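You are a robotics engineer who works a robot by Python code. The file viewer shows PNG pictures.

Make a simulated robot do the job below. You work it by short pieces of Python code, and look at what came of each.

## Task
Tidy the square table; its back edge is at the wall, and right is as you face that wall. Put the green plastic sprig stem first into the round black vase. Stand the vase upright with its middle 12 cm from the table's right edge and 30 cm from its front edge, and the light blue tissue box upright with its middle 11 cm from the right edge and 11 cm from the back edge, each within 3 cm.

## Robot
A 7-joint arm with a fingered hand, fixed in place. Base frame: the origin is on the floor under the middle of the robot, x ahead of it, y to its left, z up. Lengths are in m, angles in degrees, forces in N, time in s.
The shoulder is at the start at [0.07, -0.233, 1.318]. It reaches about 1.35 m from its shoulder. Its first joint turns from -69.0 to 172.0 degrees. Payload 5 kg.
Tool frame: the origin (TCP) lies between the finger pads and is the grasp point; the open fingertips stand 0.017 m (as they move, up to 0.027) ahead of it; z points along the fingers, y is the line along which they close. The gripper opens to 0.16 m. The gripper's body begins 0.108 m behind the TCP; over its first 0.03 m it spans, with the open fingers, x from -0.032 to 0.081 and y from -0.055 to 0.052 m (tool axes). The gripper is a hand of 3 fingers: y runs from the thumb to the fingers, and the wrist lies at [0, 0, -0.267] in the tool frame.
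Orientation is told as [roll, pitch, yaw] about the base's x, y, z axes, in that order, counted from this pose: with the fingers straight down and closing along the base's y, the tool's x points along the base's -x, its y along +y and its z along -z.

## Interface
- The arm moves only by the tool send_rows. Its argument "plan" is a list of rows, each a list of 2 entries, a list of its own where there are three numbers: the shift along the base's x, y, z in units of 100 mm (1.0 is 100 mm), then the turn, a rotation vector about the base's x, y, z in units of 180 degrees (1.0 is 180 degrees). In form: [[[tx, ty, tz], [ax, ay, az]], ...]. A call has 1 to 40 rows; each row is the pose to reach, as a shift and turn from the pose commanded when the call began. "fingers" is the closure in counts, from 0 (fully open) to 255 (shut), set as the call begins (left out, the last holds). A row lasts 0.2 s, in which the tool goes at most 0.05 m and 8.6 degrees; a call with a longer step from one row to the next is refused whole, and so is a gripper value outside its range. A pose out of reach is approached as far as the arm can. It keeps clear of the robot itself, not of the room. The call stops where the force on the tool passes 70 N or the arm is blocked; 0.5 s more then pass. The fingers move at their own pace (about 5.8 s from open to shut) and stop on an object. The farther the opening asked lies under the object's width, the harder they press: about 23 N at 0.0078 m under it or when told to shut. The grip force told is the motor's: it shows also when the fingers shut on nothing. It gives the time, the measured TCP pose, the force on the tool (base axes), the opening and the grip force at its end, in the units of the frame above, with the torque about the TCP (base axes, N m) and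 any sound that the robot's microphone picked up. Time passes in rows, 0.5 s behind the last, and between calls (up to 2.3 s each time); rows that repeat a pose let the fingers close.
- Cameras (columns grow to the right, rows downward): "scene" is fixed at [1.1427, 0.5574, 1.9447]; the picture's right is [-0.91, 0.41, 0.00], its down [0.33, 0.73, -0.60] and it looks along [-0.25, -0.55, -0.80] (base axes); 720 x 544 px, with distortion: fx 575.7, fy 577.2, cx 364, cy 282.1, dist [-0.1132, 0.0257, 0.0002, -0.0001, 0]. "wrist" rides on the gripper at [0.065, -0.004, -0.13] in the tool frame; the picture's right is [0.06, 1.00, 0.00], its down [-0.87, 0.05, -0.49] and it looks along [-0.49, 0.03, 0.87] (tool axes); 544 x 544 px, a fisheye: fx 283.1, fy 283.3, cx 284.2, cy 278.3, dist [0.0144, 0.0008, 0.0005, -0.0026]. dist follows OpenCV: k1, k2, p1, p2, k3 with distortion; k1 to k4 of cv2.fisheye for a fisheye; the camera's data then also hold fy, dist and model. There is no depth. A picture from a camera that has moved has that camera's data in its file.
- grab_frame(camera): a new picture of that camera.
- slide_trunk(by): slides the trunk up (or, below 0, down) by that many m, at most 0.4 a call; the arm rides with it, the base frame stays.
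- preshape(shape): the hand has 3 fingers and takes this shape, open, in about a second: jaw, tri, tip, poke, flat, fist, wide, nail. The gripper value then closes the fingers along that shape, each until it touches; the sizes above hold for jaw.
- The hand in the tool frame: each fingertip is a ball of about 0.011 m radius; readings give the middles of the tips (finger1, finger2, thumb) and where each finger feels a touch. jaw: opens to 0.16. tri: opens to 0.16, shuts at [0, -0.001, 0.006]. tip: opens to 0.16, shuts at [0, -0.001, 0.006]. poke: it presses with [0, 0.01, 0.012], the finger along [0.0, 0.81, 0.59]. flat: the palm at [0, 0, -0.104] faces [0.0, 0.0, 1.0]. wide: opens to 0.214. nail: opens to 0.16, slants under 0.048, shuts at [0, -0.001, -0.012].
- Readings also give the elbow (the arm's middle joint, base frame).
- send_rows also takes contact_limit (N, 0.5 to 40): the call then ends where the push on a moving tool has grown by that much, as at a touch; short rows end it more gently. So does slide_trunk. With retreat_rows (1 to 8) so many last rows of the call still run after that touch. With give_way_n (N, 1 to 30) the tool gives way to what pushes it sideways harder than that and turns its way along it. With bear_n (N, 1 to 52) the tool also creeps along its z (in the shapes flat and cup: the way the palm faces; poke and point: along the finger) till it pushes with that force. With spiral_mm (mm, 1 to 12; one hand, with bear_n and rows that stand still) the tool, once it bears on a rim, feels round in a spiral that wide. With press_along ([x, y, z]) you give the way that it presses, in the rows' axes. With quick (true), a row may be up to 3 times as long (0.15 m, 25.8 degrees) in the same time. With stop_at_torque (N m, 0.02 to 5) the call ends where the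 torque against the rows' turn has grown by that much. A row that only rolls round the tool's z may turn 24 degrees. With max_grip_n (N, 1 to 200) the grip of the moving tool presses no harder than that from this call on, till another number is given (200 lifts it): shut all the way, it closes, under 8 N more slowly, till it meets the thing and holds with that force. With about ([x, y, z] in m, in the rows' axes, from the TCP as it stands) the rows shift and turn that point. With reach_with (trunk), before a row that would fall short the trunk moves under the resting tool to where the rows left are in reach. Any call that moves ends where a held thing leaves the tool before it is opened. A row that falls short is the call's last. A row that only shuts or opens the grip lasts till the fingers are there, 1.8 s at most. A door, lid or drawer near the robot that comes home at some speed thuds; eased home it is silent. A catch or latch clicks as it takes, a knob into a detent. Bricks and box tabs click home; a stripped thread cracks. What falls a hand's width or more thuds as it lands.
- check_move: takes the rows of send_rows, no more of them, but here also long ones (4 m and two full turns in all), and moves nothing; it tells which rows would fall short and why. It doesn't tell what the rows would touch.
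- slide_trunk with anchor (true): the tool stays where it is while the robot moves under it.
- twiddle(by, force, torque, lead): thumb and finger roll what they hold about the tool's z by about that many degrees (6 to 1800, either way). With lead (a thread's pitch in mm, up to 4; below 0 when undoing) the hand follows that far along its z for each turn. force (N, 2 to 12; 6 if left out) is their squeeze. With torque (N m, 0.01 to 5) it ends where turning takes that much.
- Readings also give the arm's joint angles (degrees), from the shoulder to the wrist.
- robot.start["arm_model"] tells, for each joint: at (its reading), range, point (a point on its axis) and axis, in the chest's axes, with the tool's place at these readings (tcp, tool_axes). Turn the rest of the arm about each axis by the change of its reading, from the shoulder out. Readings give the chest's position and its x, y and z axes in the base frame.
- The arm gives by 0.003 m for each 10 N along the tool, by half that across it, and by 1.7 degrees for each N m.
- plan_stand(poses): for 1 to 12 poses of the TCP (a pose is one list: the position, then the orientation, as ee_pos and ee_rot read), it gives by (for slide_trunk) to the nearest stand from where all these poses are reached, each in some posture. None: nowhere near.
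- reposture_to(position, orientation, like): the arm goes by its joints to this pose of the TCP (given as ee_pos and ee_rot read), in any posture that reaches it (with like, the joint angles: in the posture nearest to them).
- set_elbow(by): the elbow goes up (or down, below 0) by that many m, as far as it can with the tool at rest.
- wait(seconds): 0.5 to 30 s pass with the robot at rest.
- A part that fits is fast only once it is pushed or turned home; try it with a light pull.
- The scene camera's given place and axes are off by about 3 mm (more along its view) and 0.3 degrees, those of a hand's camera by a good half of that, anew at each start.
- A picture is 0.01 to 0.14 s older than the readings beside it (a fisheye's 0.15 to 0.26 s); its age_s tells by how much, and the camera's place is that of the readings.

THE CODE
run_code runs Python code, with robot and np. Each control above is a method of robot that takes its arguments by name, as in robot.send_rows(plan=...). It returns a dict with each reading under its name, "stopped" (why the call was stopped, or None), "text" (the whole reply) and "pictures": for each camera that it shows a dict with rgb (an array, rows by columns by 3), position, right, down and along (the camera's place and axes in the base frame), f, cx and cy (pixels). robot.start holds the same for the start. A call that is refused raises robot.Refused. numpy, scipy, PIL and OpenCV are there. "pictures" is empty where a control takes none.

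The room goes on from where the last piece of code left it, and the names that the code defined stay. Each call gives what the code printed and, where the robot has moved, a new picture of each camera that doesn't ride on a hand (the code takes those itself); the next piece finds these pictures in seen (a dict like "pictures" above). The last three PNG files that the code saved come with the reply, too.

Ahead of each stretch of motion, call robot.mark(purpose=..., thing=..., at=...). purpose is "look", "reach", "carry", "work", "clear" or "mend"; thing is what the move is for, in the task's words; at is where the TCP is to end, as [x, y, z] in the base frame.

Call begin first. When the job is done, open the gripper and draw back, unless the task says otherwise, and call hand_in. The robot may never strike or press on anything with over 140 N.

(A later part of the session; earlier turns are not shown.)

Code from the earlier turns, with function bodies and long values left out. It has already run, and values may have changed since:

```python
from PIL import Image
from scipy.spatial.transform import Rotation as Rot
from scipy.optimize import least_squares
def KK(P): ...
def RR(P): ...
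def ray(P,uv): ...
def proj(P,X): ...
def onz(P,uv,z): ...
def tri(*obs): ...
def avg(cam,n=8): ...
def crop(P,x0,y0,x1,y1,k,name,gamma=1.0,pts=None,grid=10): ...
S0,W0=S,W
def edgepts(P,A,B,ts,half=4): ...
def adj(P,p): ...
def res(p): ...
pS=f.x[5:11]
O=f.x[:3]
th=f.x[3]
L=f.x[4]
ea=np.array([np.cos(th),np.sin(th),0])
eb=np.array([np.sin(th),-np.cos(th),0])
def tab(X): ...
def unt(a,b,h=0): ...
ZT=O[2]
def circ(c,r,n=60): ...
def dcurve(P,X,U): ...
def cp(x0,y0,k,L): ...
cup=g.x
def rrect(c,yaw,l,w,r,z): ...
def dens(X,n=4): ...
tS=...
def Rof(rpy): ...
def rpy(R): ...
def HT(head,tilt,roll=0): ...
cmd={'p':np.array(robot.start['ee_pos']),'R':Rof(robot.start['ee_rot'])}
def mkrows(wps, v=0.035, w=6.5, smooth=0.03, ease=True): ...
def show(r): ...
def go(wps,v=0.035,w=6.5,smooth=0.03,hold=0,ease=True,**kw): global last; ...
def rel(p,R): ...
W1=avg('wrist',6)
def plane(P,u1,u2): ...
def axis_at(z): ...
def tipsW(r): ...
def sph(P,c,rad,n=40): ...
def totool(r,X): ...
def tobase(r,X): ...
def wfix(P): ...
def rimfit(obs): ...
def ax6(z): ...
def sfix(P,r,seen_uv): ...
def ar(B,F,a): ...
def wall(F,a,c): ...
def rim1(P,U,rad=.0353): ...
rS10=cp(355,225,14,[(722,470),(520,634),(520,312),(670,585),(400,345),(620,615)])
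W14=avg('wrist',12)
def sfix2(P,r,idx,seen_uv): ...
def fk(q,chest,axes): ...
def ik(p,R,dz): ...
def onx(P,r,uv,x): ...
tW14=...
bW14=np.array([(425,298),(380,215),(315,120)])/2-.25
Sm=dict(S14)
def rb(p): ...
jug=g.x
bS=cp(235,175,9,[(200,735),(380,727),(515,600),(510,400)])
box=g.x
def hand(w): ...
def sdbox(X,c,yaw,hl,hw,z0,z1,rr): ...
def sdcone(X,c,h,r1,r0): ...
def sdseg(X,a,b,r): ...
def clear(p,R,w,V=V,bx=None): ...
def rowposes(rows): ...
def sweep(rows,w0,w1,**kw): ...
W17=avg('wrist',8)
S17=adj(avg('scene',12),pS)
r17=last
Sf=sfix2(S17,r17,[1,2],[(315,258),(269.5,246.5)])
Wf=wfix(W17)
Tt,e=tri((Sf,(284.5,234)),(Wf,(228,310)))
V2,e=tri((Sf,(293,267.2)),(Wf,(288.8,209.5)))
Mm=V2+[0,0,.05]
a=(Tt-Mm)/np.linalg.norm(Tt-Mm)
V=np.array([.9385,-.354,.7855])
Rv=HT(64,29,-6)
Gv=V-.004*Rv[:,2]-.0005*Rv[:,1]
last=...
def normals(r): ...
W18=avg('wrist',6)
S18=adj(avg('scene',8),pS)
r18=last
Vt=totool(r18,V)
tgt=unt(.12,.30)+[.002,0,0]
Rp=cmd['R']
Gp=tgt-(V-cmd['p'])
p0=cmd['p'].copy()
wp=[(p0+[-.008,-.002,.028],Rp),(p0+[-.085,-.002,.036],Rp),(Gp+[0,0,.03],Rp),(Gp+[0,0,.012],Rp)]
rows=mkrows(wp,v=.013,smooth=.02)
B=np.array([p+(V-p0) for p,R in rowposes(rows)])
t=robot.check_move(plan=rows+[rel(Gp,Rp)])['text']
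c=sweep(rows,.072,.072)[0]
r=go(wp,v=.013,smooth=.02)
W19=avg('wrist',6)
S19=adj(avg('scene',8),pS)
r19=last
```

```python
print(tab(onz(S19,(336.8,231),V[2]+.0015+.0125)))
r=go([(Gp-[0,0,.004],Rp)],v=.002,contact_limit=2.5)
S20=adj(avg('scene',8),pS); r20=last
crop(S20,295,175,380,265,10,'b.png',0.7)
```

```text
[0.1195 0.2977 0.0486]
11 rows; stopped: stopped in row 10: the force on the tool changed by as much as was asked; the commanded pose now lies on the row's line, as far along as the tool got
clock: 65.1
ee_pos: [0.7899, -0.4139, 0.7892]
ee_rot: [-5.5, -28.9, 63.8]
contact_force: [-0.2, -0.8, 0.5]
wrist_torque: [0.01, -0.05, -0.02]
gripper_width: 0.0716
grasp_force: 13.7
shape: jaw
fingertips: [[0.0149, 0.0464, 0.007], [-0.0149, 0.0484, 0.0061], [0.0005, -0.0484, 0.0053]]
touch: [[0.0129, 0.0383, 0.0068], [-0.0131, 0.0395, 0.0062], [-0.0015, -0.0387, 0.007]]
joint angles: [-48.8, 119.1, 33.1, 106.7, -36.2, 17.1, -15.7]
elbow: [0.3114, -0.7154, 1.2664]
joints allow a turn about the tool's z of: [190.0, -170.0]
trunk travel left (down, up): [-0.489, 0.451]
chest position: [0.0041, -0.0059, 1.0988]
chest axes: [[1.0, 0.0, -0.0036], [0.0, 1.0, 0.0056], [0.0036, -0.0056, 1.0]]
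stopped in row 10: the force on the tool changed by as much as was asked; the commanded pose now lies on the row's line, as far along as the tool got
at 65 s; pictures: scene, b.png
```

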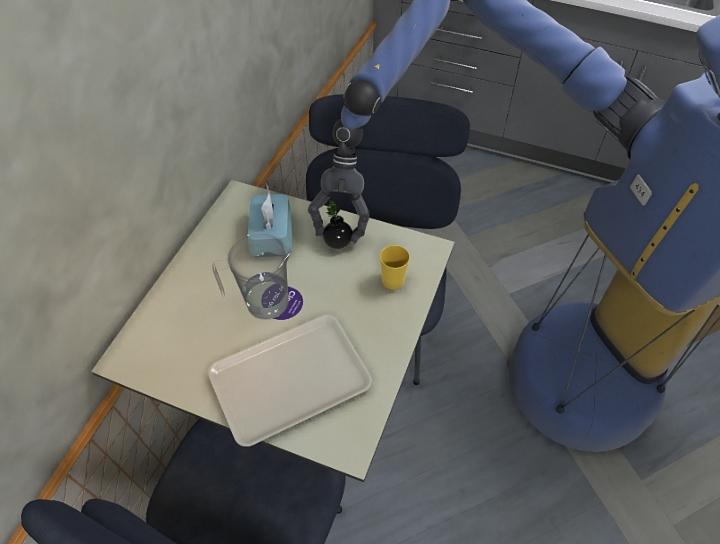

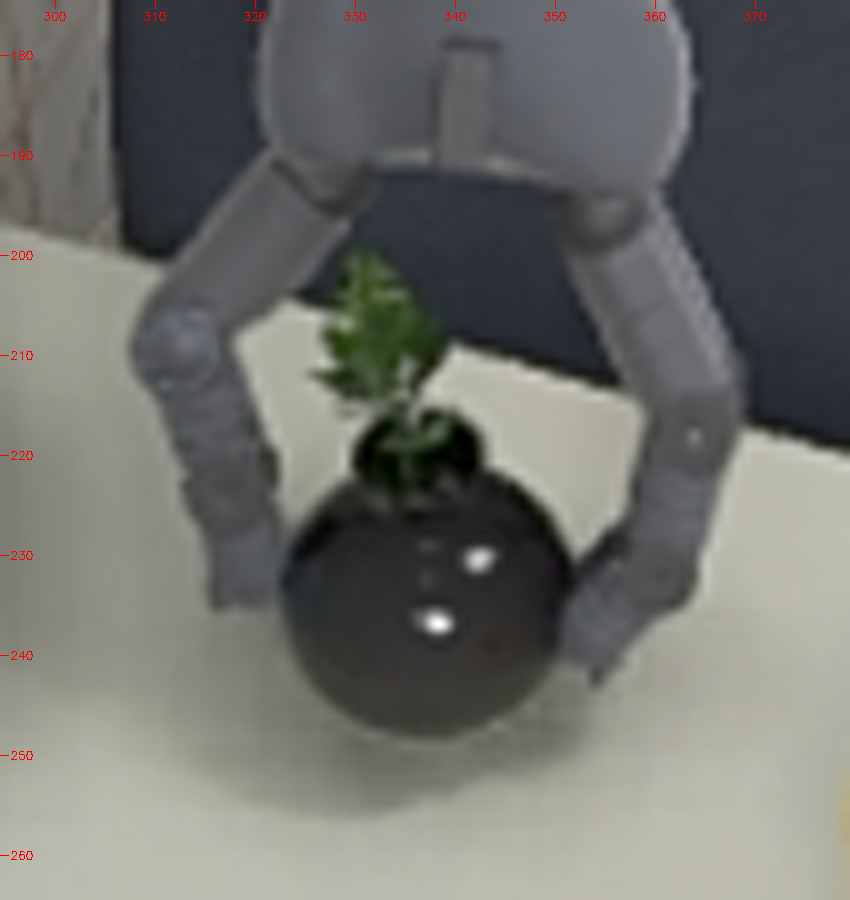

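```python
Vn=tobase(r20,Vt); print(Vn)
bt=unt(.11,L-.112)+[.003,0,0]; print(bt)
ch=np.array(last['chest position']); cax=last['chest axes']; qn=np.array(last['joint angles'])
for tl,rl in [(20,-5),(28,-4),(28,-7),(35,-4),(35,-7)]:
    R1=HT(70,tl,rl); tipc=np.array([box[0],box[1],.803]); G1=tipc-.006*R1[:,2]
    print('--',tl,rl,clear(G1,R1,.125,V=Vn),ik(G1,R1,0)[1:])
    for yw in (45,58):
        R2=HT(yw,tl,rl); G2=np.array([bt[0],bt[1],.803])-.006*R2[:,2]; b2=np.r_[bt[:2],np.radians(yw),box[3:]]
        q,e,m=ik(G2,R2,0); pts=fk(q,ch,cax)[2]
        print('   ',yw,'wall',clear(G2,R2,.12,V=Vn,bx=b2)['wall'],e,m,'joints to wall',(L-(pts[3:]-O)@eb).round(3),robot.check_move(plan=[rel(G1+[0,0,.13],R1),rel(G1,R1),rel(G2+[0,0,.02],R2),rel(G2,R2),rel(G2+[-.03,-.02,.13],R2)])['text'].split('fingertips')[0][:150])
```

```text
[ 0.7906 -0.4111  0.7857]
[ 0.9861 -0.6221  0.7509]
-- 20 -5 {'box': 3, 'tissue': 8, 'jug': 159, 'ball': 64, 'sprig': 76, 'table': 30, 'wall': 132, 'cup': 251} (np.float64(0.0), np.float64(8.7))
    45 wall 27 0.0 7.0 joints to wall [0.501 0.199 0.134 0.129] every row is in reach

    58 wall 27 0.0 5.5 joints to wall [0.497 0.178 0.11  0.11 ] every row is in reach

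-- 28 -4 {'box': 3, 'tissue': 10, 'jug': 159, 'ball': 64, 'sprig': 77, 'table': 29, 'wall': 127, 'cup': 253} (np.float64(0.0), np.float64(8.9))
    45 wall 27 0.0 8.3 joints to wall [0.499 0.191 0.126 0.122] every row is in reach

    58 wall 25 0.0 5.5 joints to wall [0.493 0.165 0.095 0.098] every row is in reach

-- 28 -7 {'box': 2, 'tissue': 7, 'jug': 157, 'ball': 64, 'sprig': 76, 'table': 26, 'wall': 130, 'cup': 252} (np.float64(0.0), np.float64(10.1))
    45 wall 28 0.0 9.4 joints to wall [0.5   0.205 0.142 0.136] every row is in reach

    58 wall 27 0.0 7.0 joints to wall [0.497 0.181 0.115 0.115] every row is in reach

-- 35 -4 {'box': 2, 'tissue': 9, 'jug': 159, 'ball': 65, 'sprig': 78, 'table': 28, 'wall': 117, 'cup': 254} (np.float64(0.0), np.float64(8.6))
    45 wall 27 0.0 9.0 joints to wall [0.498 0.189 0.125 0.121] every row is in reach

    58 wall 23 0.0 4.8 joints to wall [0.491 0.162 0.095 0.098] every row is in reach

-- 35 -7 {'box': 1, 'tissue': 10, 'jug': 157, 'ball': 64, 'sprig': 77, 'table': 25, 'wall': 127, 'cup': 253} (np.float64(0.0), np.float64(10.0))
    45 wall 28 0.0 10.3 joints to wall [0.501 0.204 0.143 0.137] every row is in reach

    58 wall 26 0.0 6.6 joints to wall [0.495 0.172 0.106 0.107] every row is in reach
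at 65 s; pictures: scene
```

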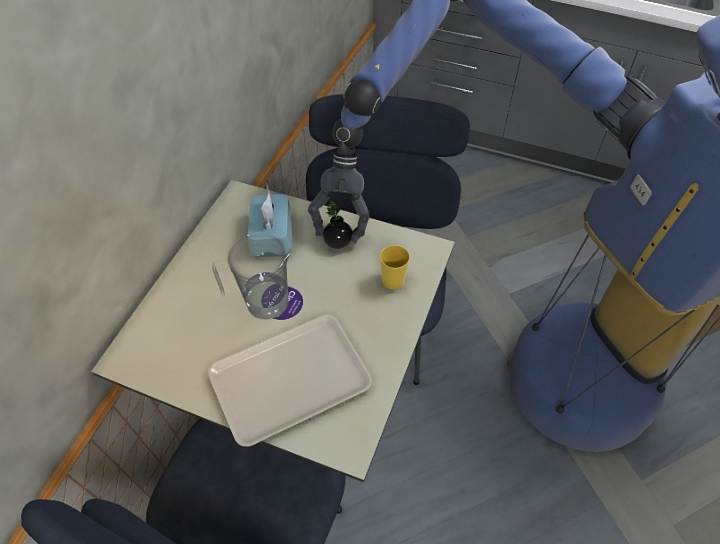

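```python
R1=HT(70.2,24,-3); G1=np.array([box[0],box[1],.803])-.006*R1[:,2]
p0=cmd['p'].copy(); Rc=cmd['R']
hov=G1+[-.008,-.018,.06]
wp=[(p0-.055*Rc[:,2],Rc),([.775,-.475,.925],Rc),([.85,-.52,.945],R1),([.935,-.542,.935],R1),(hov,R1)]
rows=[[[0,0,0],[0,0,0]]]*3+mkrows(wp,v=.02,smooth=.025)
c,sg=sweep(rows,.072,.135,V=Vn); print(len(rows),c,sg)
sprig_top=Tt-V2+Vn
ds=[]
for i,(p,R) in enumerate(rowposes(rows)):
    Hs,nf=hand(min(.135,.072+.0055*(i+1))); X=p+Hs[:,:3]@R.T
    ds.append((np.minimum(sdseg(X,sprig_top-a*.03,sprig_top-a*.045,.02),sdseg(X,sprig_top,sprig_top-a*.02,.008))-Hs[:,3]).min())
print(np.round(np.array(ds)*1000)); print([ (k['box'],k['tissue']) for k in [clear(p,R,min(.135,.072+.0055*(i+1)),V=Vn) for i,(p,R) in enumerate(rowposes(rows))]])
t=robot.check_move(plan=rows+[rel(G1,R1)])['text']; print(t)
assert 'every row' in t and c['box']>8 and c['tissue']>8 and min(ds)>0
robot.mark(purpose='clear',thing='round black vase',at=list(map(float,hov)))
r=robot.send_rows(plan=rows,fingers=40); last=r; show(r)
cmd['p']=np.array(r['ee_pos']); cmd['R']=Rof(r['ee_rot'])
W21=avg('wrist',6); S21=adj(avg('scene',8),pS); r21=last
p=box; pts=np.vstack([dens(rrect(p[:2],p[2],p[3],p[4],.015,ZT+p[5])),dens(rrect(p[:2],p[2],p[3]+p[6],p[4]+p[6],.015,ZT))])
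crop(wfix(W21),0,0,544,544,2,'a.png',0.8,pts,grid=50)
crop(S21,215,145,375,305,6,'b.png',0.7)
```

```text
25 {'box': 24, 'tissue': 37, 'jug': 168, 'ball': 1, 'sprig': 14, 'table': 10, 'wall': 119, 'cup': 106} [14, 14, 14, 19, 29, 32, 35, 35, 37, 40, 47, 49, 46, 45, 49, 55, 60, 66, 75, 85, 89, 84, 80, 78, 78]
[ 5.  5.  5. 11. 17. 24. 30. 37. 45. 51. 59. 61. 52. 45. 43. 46. 50. 55.
 65. 77. 82. 78. 76. 74. 73.]
[(54, 92), (53, 92), (53, 92), (53, 93), (53, 93), (56, 95), (58, 94), (59, 90), (65, 85), (74, 80), (85, 76), (92, 69), (93, 57), (96, 45), (99, 38), (102, 38), (101, 37), (99, 37), (97, 43), (89, 53), (76, 57), (58, 53), (41, 47), (29, 42), (24, 40)]
every row is in reach
fingertips at the last pose, as now bent (base frame): [[0.901, -0.51, 0.794], [0.908, -0.484, 0.807], [0.993, -0.532, 0.807]]
clock: 72.8
ee_pos: [0.9374, -0.5335, 0.8692]
ee_rot: [-3.3, -24.1, 70.2]
contact_force: [0.8, 0.3, 0.2]
wrist_torque: [-0.01, 0.0, 0.01]
gripper_width: 0.1346
grasp_force: 0.1
shape: jaw
fingertips: [[0.0152, 0.0782, 0.0061], [-0.0149, 0.0784, 0.0068], [0.0003, -0.0794, 0.0052]]
joint angles: [-54.4, 134.3, 31.6, 72.1, -41.1, 45.5, -32.5]
elbow: [0.4201, -0.6232, 1.3117]
joints allow a turn about the tool's z of: [220.0, -170.0]
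trunk travel left (down, up): [-0.489, 0.451]
chest position: [0.0053, -0.006, 1.098]
chest axes: [[1.0, 0.0, -0.0046], [0.0, 1.0, 0.0054], [0.0046, -0.0054, 1.0]]
at 73 s; pictures: scene, a.png, b.png
```

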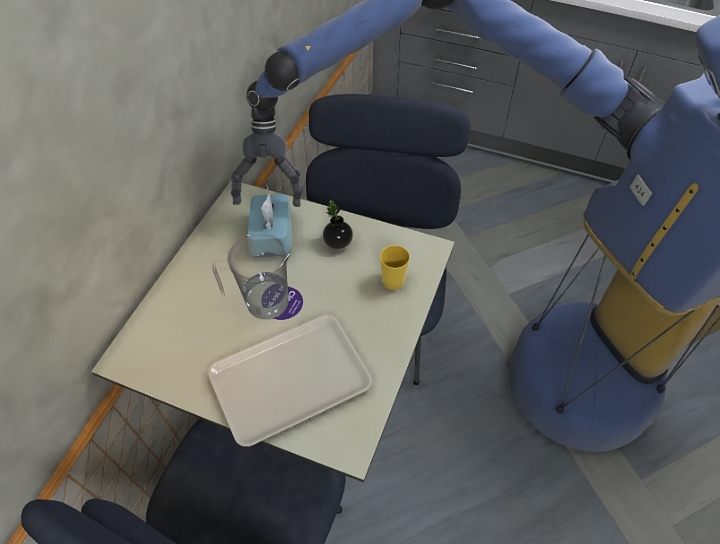

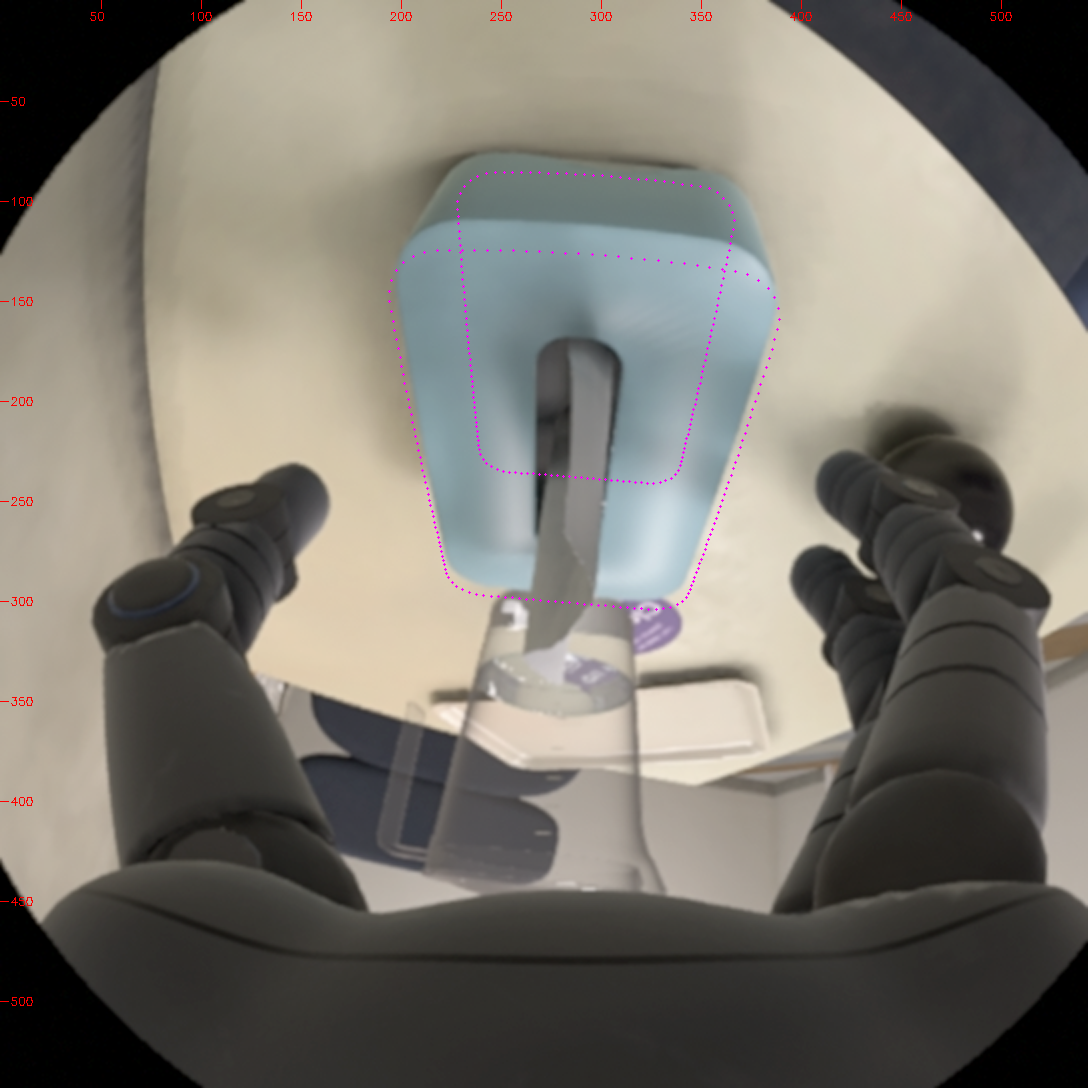

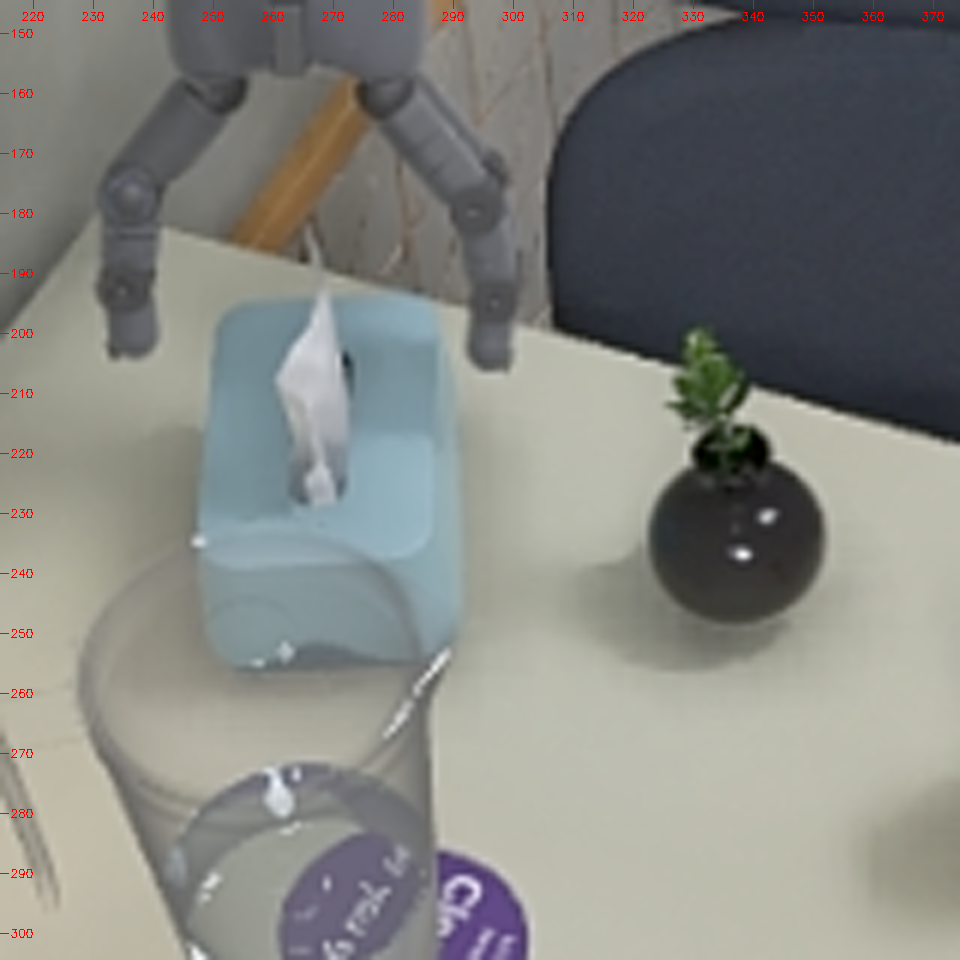

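```python
Wf=wfix(W21)
t21=np.array([(470,219),(570,223),(680,234),(420,235),(398,290),(412,400),(440,530),(465,582),(510,591),(640,600),(683,585),(720,480),(760,365),(775,295),(750,252)])/2-.25
b21=np.array([(500,152),(600,160),(700,169)])/2-.25
def rb(p):
    T=rrect(p[:2],p[2],p[3],p[4],p[7],ZT+p[5]); B=rrect(p[:2],p[2],p[3]+p[6],p[4]+p[6],p[7],ZT)
    return np.r_[dcurve(Sm,T,tS),dcurve(Sm,B,bS),.5*dcurve(Wf,T,t21),.5*dcurve(Wf,B,b21),.4*dcurve(wfix(W14),T,tW14),.4*dcurve(wfix(W14),B,bW14)]
g=least_squares(rb,np.r_[box[:7],.015],loss='soft_l1'); box=g.x; print('box',box,np.degrees(box[2]),g.cost,tab([*box[:2],ZT]))
print('back',[tab(onz(Wf,np.array(u)/2-.25,ZT)) for u in [(160,70),(146,220),(146,380),(168,535)]])
print('right',[tab(onz(Wf,np.array(u)/2-.25,ZT)) for u in [(802,35),(900,115),(1000,225),(1080,330)]])
Wf1=wfix(W1)
print('W1 right',[tab(onz(Wf1,u,ZT))[:2] for u in edgepts(Wf1,unt(0,0),unt(0,L),np.linspace(.05,.8,5),6)])
print('W1 front',[tab(onz(Wf1,u,ZT))[:2] for u in edgepts(Wf1,unt(0,0),unt(L,0),np.linspace(.05,.8,5),6)])
```

```text
box [ 0.9468 -0.517   1.2183  0.1641  0.1028  0.0752  0.0002  0.0217] 69.80072813010946 13.827432906503818 [0.158  0.4855 0.    ]
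back [array([0.1065, 0.6995, 0.    ]), array([0.1788, 0.6982, 0.    ]), array([0.2825, 0.7006, 0.    ]), array([0.4484, 0.7007, 0.    ])]
right [array([0.0065, 0.4878, 0.    ]), array([0.0059, 0.443 , 0.    ]), array([0.0065, 0.3789, 0.    ]), array([0.0043, 0.3009, 0.    ])]
W1 right [array([0.0032, 0.0351]), array([0.0036, 0.1656]), array([0.0043, 0.2961]), array([0.0052, 0.4264]), array([0.0057, 0.5564])]
W1 front [array([0.035 , 0.0021]), array([0.1656, 0.002 ]), array([0.2963, 0.0014]), array([0.4271, 0.0009]), array([ 0.5582, -0.    ])]
at 73 s; pictures: none, as the robot has not moved
```

```python
R1=HT(69.8,24,-3); G1=np.array([box[0],box[1],.8025])-.006*R1[:,2]
print(sweep(mkrows([(G1,R1)],v=.006),.135,.122,V=Vn)[0])
robot.mark(purpose='reach',thing='light blue tissue box',at=list(map(float,G1)))
r=go([(G1,R1)],v=.006,fingers=58,contact_limit=4)
if not r['stopped'] and not r.get('touch'):
    r=robot.send_rows(plan=[[[0,0,0],[0,0,0]]]*2,fingers=255,max_grip_n=16); last=r; show(r)
normals(r)
W22=avg('wrist',6); S22=adj(avg('scene',8),pS); r22=last
crop(wfix(W22),0,0,544,544,2,'a.png',0.8,grid=50)
crop(S22,215,145,375,305,6,'b.png',0.7)
```

```text
{'box': 4, 'tissue': 9, 'jug': 163, 'ball': 67, 'sprig': 78, 'table': 31, 'wall': 122, 'cup': 256}
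13 rows; stopped: None
clock: 76.0
ee_pos: [0.9468, -0.5199, 0.8069]
ee_rot: [-3.3, -24.1, 70.2]
contact_force: [-0.3, 0.2, 0.2]
wrist_torque: [-0.01, -0.01, -0.01]
gripper_width: 0.124
grasp_force: 0.0
shape: jaw
fingertips: [[0.0152, 0.0721, 0.0066], [-0.015, 0.0715, 0.0069], [0.0003, -0.0736, 0.0054]]
joint angles: [-60.0, 134.2, 34.0, 71.8, -38.3, 42.2, -31.5]
elbow: [0.4404, -0.6186, 1.2736]
joints allow a turn about the tool's z of: [210.0, -170.0]
trunk travel left (down, up): [-0.489, 0.451]
chest position: [0.0055, -0.006, 1.0981]
chest axes: [[1.0, 0.0, -0.0048], [0.0, 1.0, 0.0054], [0.0048, -0.0054, 1.0]]
clock: 77.9
ee_pos: [0.9469, -0.52, 0.8072]
ee_rot: [-3.3, -24.1, 70.2]
contact_force: [-0.7, -0.5, 0.8]
mean force: [0.02, -0.19, -0.21]
wrist_torque: [-0.01, -0.03, 0.0]
gripper_width: 0.1027
grasp_force: 16.2
shape: jaw
fingertips: [[0.0154, 0.063, 0.0069], [-0.0155, 0.0608, 0.0053], [-0.0006, -0.0635, 0.005]]
touch: [[0.016, 0.0553, 0.0075], [-0.015, 0.053, 0.0071], [-0.0002, -0.0536, 0.0046]]
joint angles: [-59.9, 134.2, 34.0, 71.9, -38.2, 42.2, -31.5]
elbow: [0.4404, -0.6186, 1.2736]
joints allow a turn about the tool's z of: [210.0, -170.0]
trunk travel left (down, up): [-0.489, 0.451]
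chest position: [0.0054, -0.006, 1.0981]
chest axes: [[1.0, 0.0, -0.0048], [0.0, 1.0, 0.0053], [0.0048, -0.0053, 1.0]]
[ 0.0775 -0.994   0.0775]
[ 0.0623 -0.9725  0.2244]
[ 0.0403  0.9984 -0.0403]
at 78 s; pictures: scene, a.png, b.png
```

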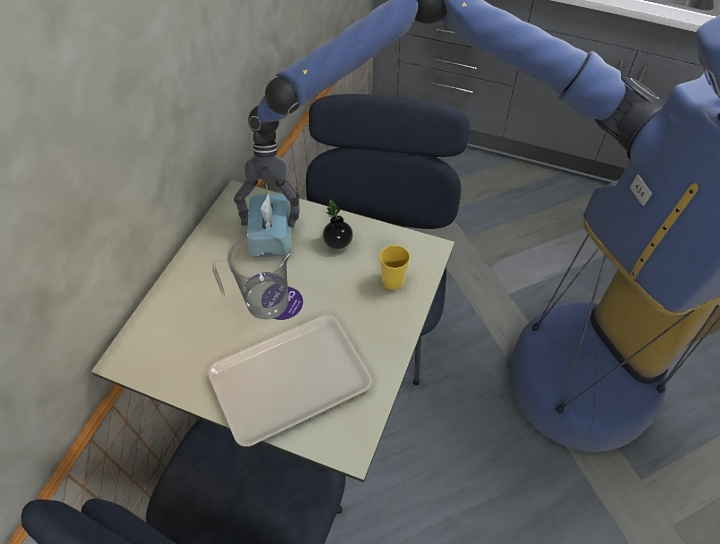

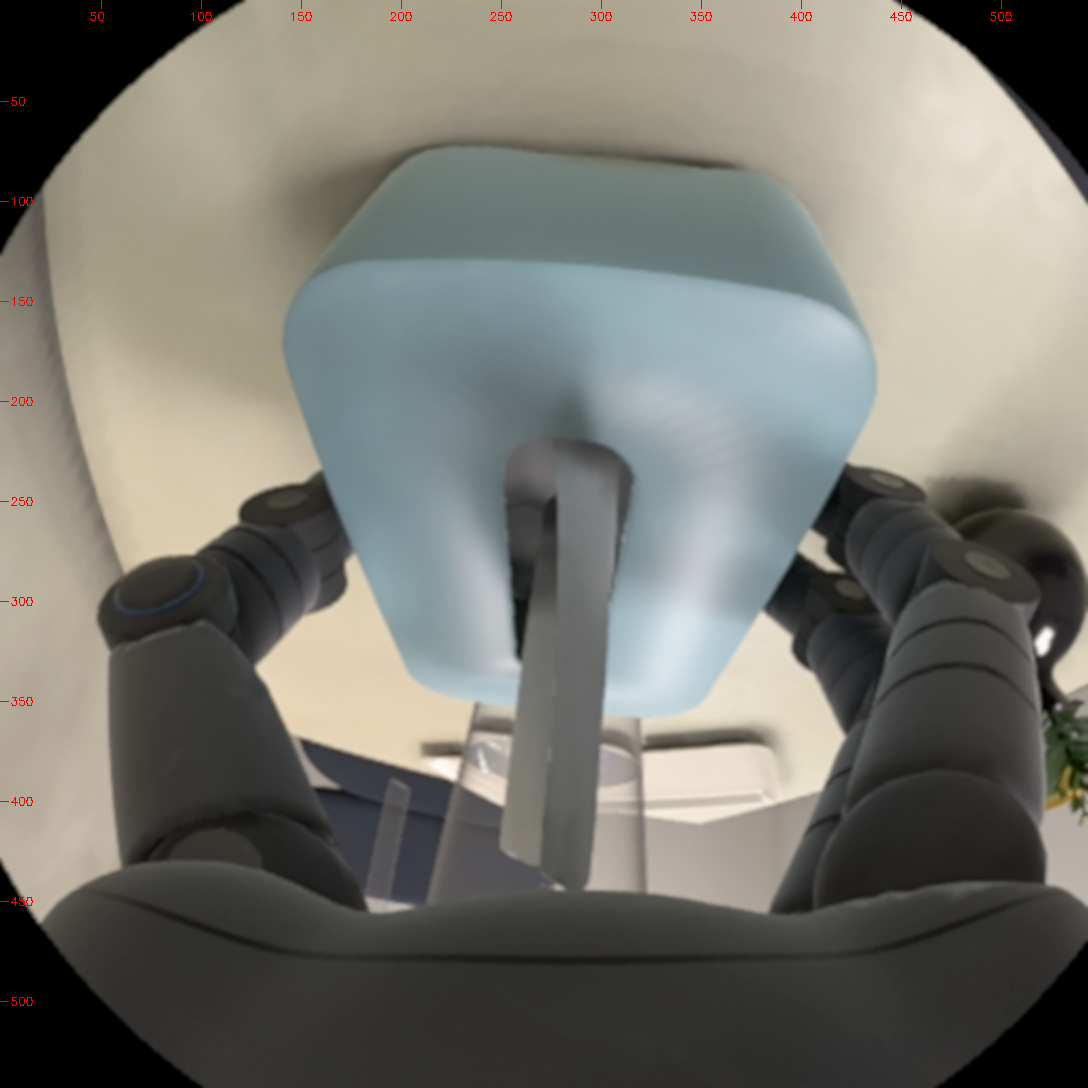

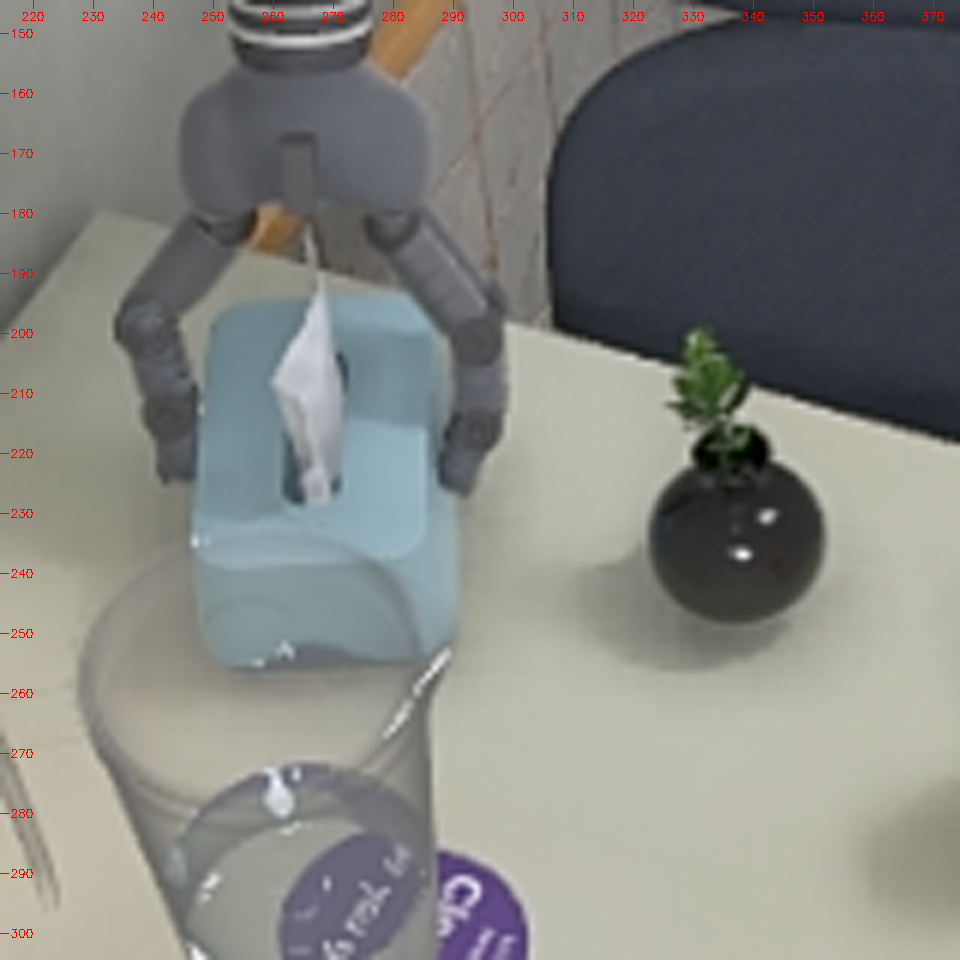

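```python
cmd['p']=np.array(r22['ee_pos']); cmd['R']=Rof(r22['ee_rot'])
bc=np.array([box[0]+.0015,box[1]-.0006,cmd['p'][2]]); dR=Rot.from_euler('z',44.6-69.8,degrees=True).as_matrix()
bt=unt(.116,.588); bt[2]=bc[2]; R2=dR@cmd['R']; G2=bt+dR@(cmd['p']-bc); print(G2,rpy(R2))
wp=[(cmd['p']+[0,0,.028],cmd['R']),(G2+[0,0,.03],R2),(G2+[0,0,.012],R2)]
rows=mkrows(wp,v=.011,w=3,smooth=.018); c=sweep(rows,.103,.103,V=Vn)[0]; print(len(rows),c)
t=robot.check_move(plan=rows+[rel(G2-[0,0,.004],R2)])['text']; print(t); assert 'every row' in t and c['wall']>20
robot.mark(purpose='carry',thing='light blue tissue box',at=list(map(float,G2)))
r=go(wp,v=.011,w=3,smooth=.018); normals(r)
W23=avg('wrist',6); S23=adj(avg('scene',8),pS); r23=last
crop(wfix(W23),0,0,544,544,2,'a.png',0.8,grid=50)
crop(S23,190,110,360,280,6,'b.png',0.7)
```

```text
[ 0.9867 -0.621   0.8072] [ -3.3 -24.1  45. ]
17 {'box': -28, 'tissue': -25, 'jug': 159, 'ball': 77, 'sprig': 85, 'table': 34, 'wall': 30, 'cup': 261}
every row is in reach
fingertips at the last pose, as now bent (base frame): [[0.937, -0.583, 0.788], [0.957, -0.565, 0.801], [1.032, -0.665, 0.802]]
17 rows; stopped: None
clock: 81.7
ee_pos: [0.9871, -0.6216, 0.8194]
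ee_rot: [-2.9, -23.8, 44.9]
contact_force: [0.5, 0.8, -2.2]
wrist_torque: [0.01, -0.01, 0.03]
gripper_width: 0.1021
grasp_force: 15.6
shape: jaw
fingertips: [[0.0154, 0.063, 0.0069], [-0.0155, 0.0608, 0.0053], [-0.0006, -0.0635, 0.005]]
touch: [[0.0159, 0.0543, 0.0085], [-0.0142, 0.0535, 0.0071], [0.0003, -0.0534, 0.0048]]
joint angles: [-62.5, 132.2, 37.4, 63.7, -41.4, 36.6, -15.9]
elbow: [0.4323, -0.6368, 1.2558]
joints allow a turn about the tool's z of: [190.0, -190.0]
trunk travel left (down, up): [-0.489, 0.451]
chest position: [0.0052, -0.0065, 1.1003]
chest axes: [[1.0, 0.0, -0.005], [0.0, 1.0, 0.0058], [0.005, -0.0058, 1.0]]
[ 0.0564 -0.9819  0.1806]
[ 0.1704 -0.9567  0.2359]
[ 0.0887  0.9959 -0.0197]
at 82 s; pictures: scene, a.png, b.png
```

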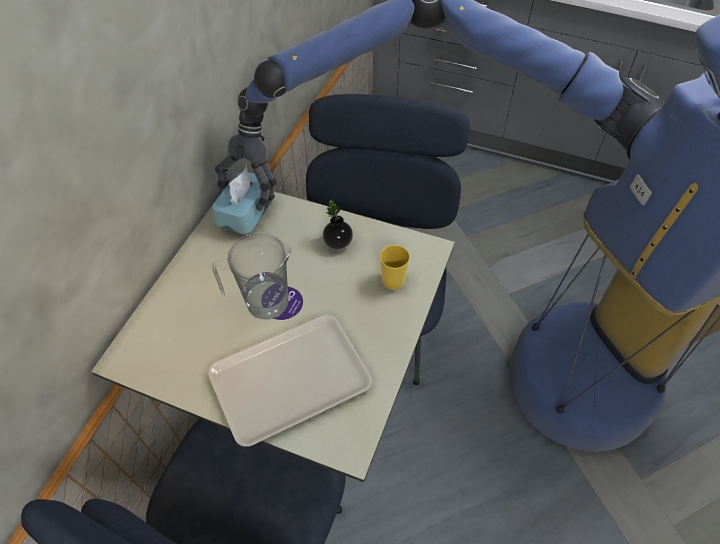

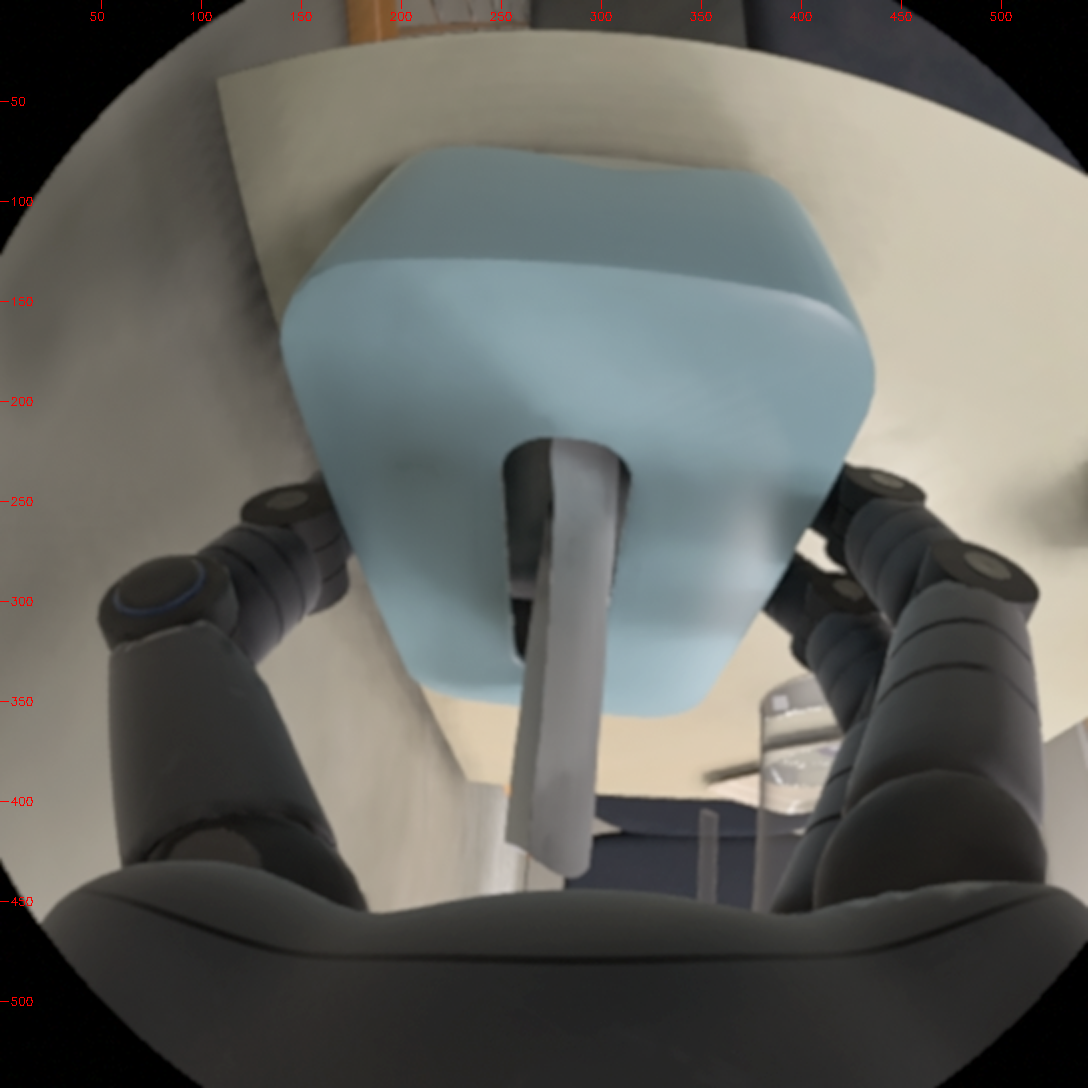

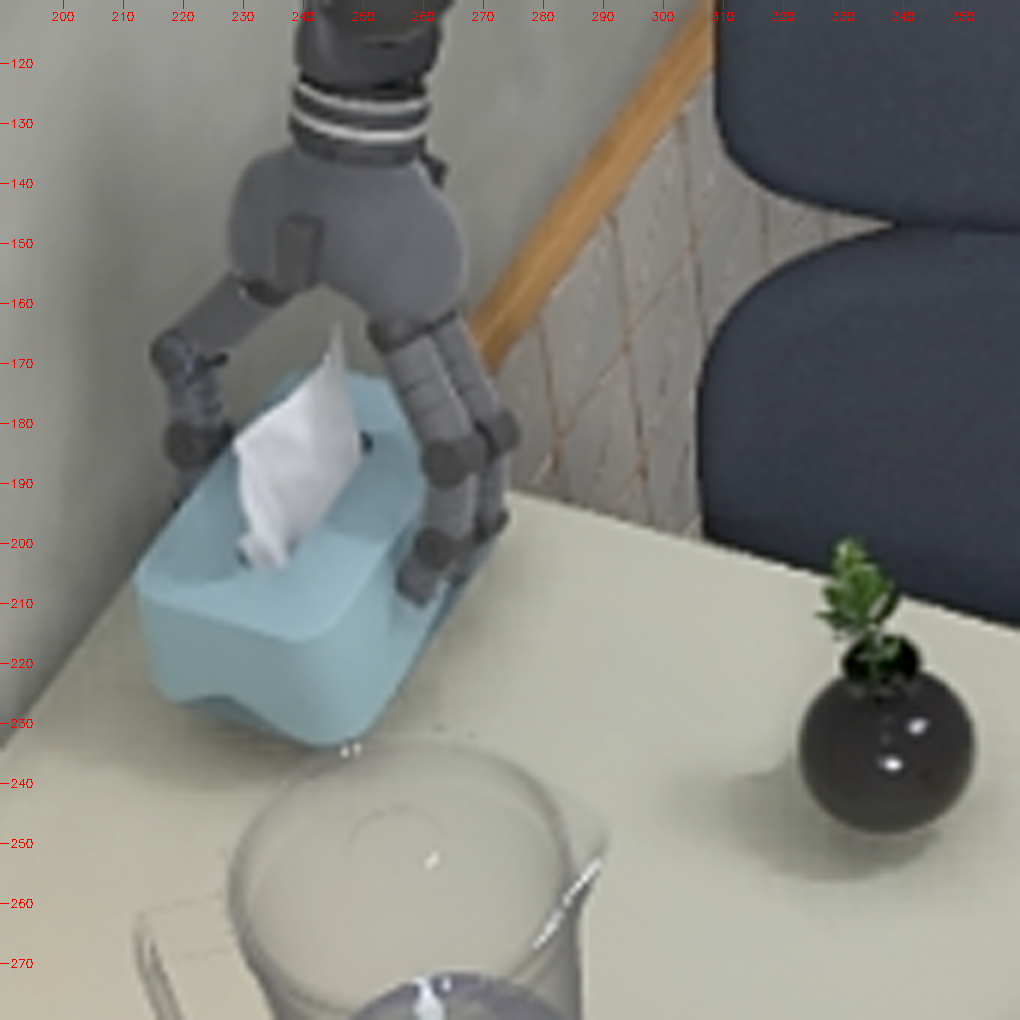

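```python
cn=onz(wfix(W23),(108,39.3),ZT); d=tab(bt)-tab(cn); print('box middle from right edge, back edge',d[0],-d[1])
assert abs(d[0]-.11)<.008 and abs(-d[1]-.11)<.008
r=go([(G2-[0,0,.004],R2)],v=.002,contact_limit=3.5); r24=last
```

```text
box middle from right edge, back edge 0.11030190724353735 0.11150463265453037
11 rows; stopped: stopped in row 10: the force on the tool changed by as much as was asked; the commanded pose now lies on the row's line, as far along as the tool got
clock: 84.3
ee_pos: [0.9886, -0.6219, 0.8075]
ee_rot: [-3.2, -24.0, 44.9]
contact_force: [-1.0, 0.6, 0.5]
wrist_torque: [-0.07, -0.05, 0.03]
gripper_width: 0.1021
grasp_force: 15.2
shape: jaw
fingertips: [[0.0154, 0.063, 0.0069], [-0.0155, 0.0608, 0.0053], [-0.0006, -0.0635, 0.005]]
touch: [[0.0161, 0.0542, 0.0077], [-0.0154, 0.0533, 0.0068], [0.0003, -0.0538, 0.0048]]
joint angles: [-63.3, 132.0, 37.4, 63.8, -40.4, 36.0, -15.6]
elbow: [0.4367, -0.6342, 1.2506]
joints allow a turn about the tool's z of: [190.0, -190.0]
trunk travel left (down, up): [-0.49, 0.45]
chest position: [0.0048, -0.0062, 1.1003]
chest axes: [[1.0, 0.0001, -0.0047], [0.0, 1.0, 0.0055], [0.0047, -0.0055, 1.0]]
stopped in row 10: the force on the tool changed by as much as was asked; the commanded pose now lies on the row's line, as far along as the tool got
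at 84 s; pictures: scene
```

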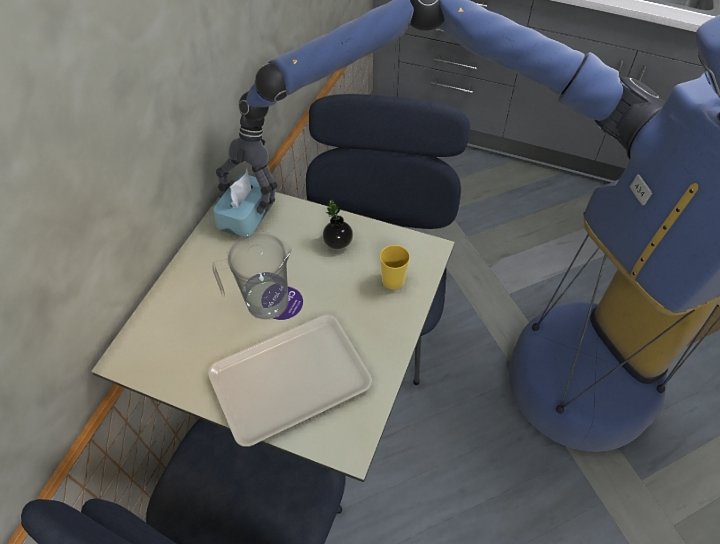

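```python
p0=cmd['p'].copy(); Rc=cmd['R']; b2=np.r_[bt[:2]+[.001,0],np.radians(44.6),box[3:]]
end=np.array([.79,-.53,1.02])
wp=[(p0-.045*ea+[0,0,.135],Rc),(end,HT(40,20,0))]
rows=[[[0,0,0],[0,0,0]]]*2+mkrows(wp,v=.022,smooth=.025)
c=sweep(rows,.117,.128,V=Vn,bx=b2)[0]; print(len(rows),c)
t=robot.check_move(plan=rows)['text']; print(t); assert 'every row' in t and c['wall']>15 and c['tissue']>4
robot.mark(purpose='clear',thing='light blue tissue box',at=list(map(float,end)))
r=robot.send_rows(plan=rows,fingers=52); last=r; show(r)
cmd['p']=np.array(r['ee_pos']); cmd['R']=Rof(r['ee_rot'])
W25=avg('wrist',8); S25=adj(avg('scene',12),pS)
bb=unt(.11,L-.11); bw=unt(.116,.589)
def outl(c): return np.vstack([dens(rrect(c[:2],th,box[3],box[4],.02,ZT+box[5])),dens(rrect(c[:2],th,box[3],box[4],.02,ZT))])
crop(wfix(W25),0,0,544,544,2,'a.png',0.8,np.vstack([outl(bw),sph(W25,unt(.124,.302,.035),.04)]),grid=50)
crop(S25,195,150,425,335,5,'b.png',0.75,np.vstack([outl(bb),sph(S25,unt(.12,.3,.036),.04)]))
df=np.abs(S25['rgb'].astype(int)-S0['rgb'].astype(int)).clip(0,85).astype(np.uint8)*3
Image.fromarray(df[150:490,80:470]).resize((1170,1020)).save('c.png')
print('vase',tab(onz(S25,(337,233.7),ZT+.036)))
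g=least_squares(lambda p:dcurve(S25,circ([p[0],p[1],ZT+.1003],.0365),rS10),[.72,-.22]); print('cup moved',g.x-cup[:2])
```

```text
21 {'box': 3, 'tissue': 9, 'jug': 202, 'ball': 163, 'sprig': 114, 'table': 30, 'wall': 22, 'cup': 250}
every row is in reach
fingertips at the last pose, as now bent (base frame): [[0.739, -0.488, 1.008], [0.762, -0.472, 1.019], [0.83, -0.576, 1.015]]
clock: 90.1
ee_pos: [0.7892, -0.5297, 1.0209]
ee_rot: [0.3, -19.9, 39.9]
contact_force: [0.3, 0.8, 0.4]
wrist_torque: [0.03, 0.01, 0.02]
gripper_width: 0.1265
grasp_force: 0.1
shape: jaw
fingertips: [[0.0151, 0.0739, 0.0064], [-0.0156, 0.0738, 0.0056], [-0.0004, -0.0763, 0.0054]]
joint angles: [-30.5, 123.2, 33.8, 95.5, -63.3, 31.2, -4.3]
elbow: [0.2607, -0.6914, 1.3646]
joints allow a turn about the tool's z of: [180.0, -190.0]
trunk travel left (down, up): [-0.49, 0.45]
chest position: [0.0032, -0.006, 1.1013]
chest axes: [[1.0, 0.0, -0.0035], [0.0, 1.0, 0.0056], [0.0035, -0.0056, 1.0]]
vase [0.1181 0.2983 0.036 ]
cup moved [-0.015  -0.0026]
at 90 s; pictures: scene, a.png, b.png, c.png
```

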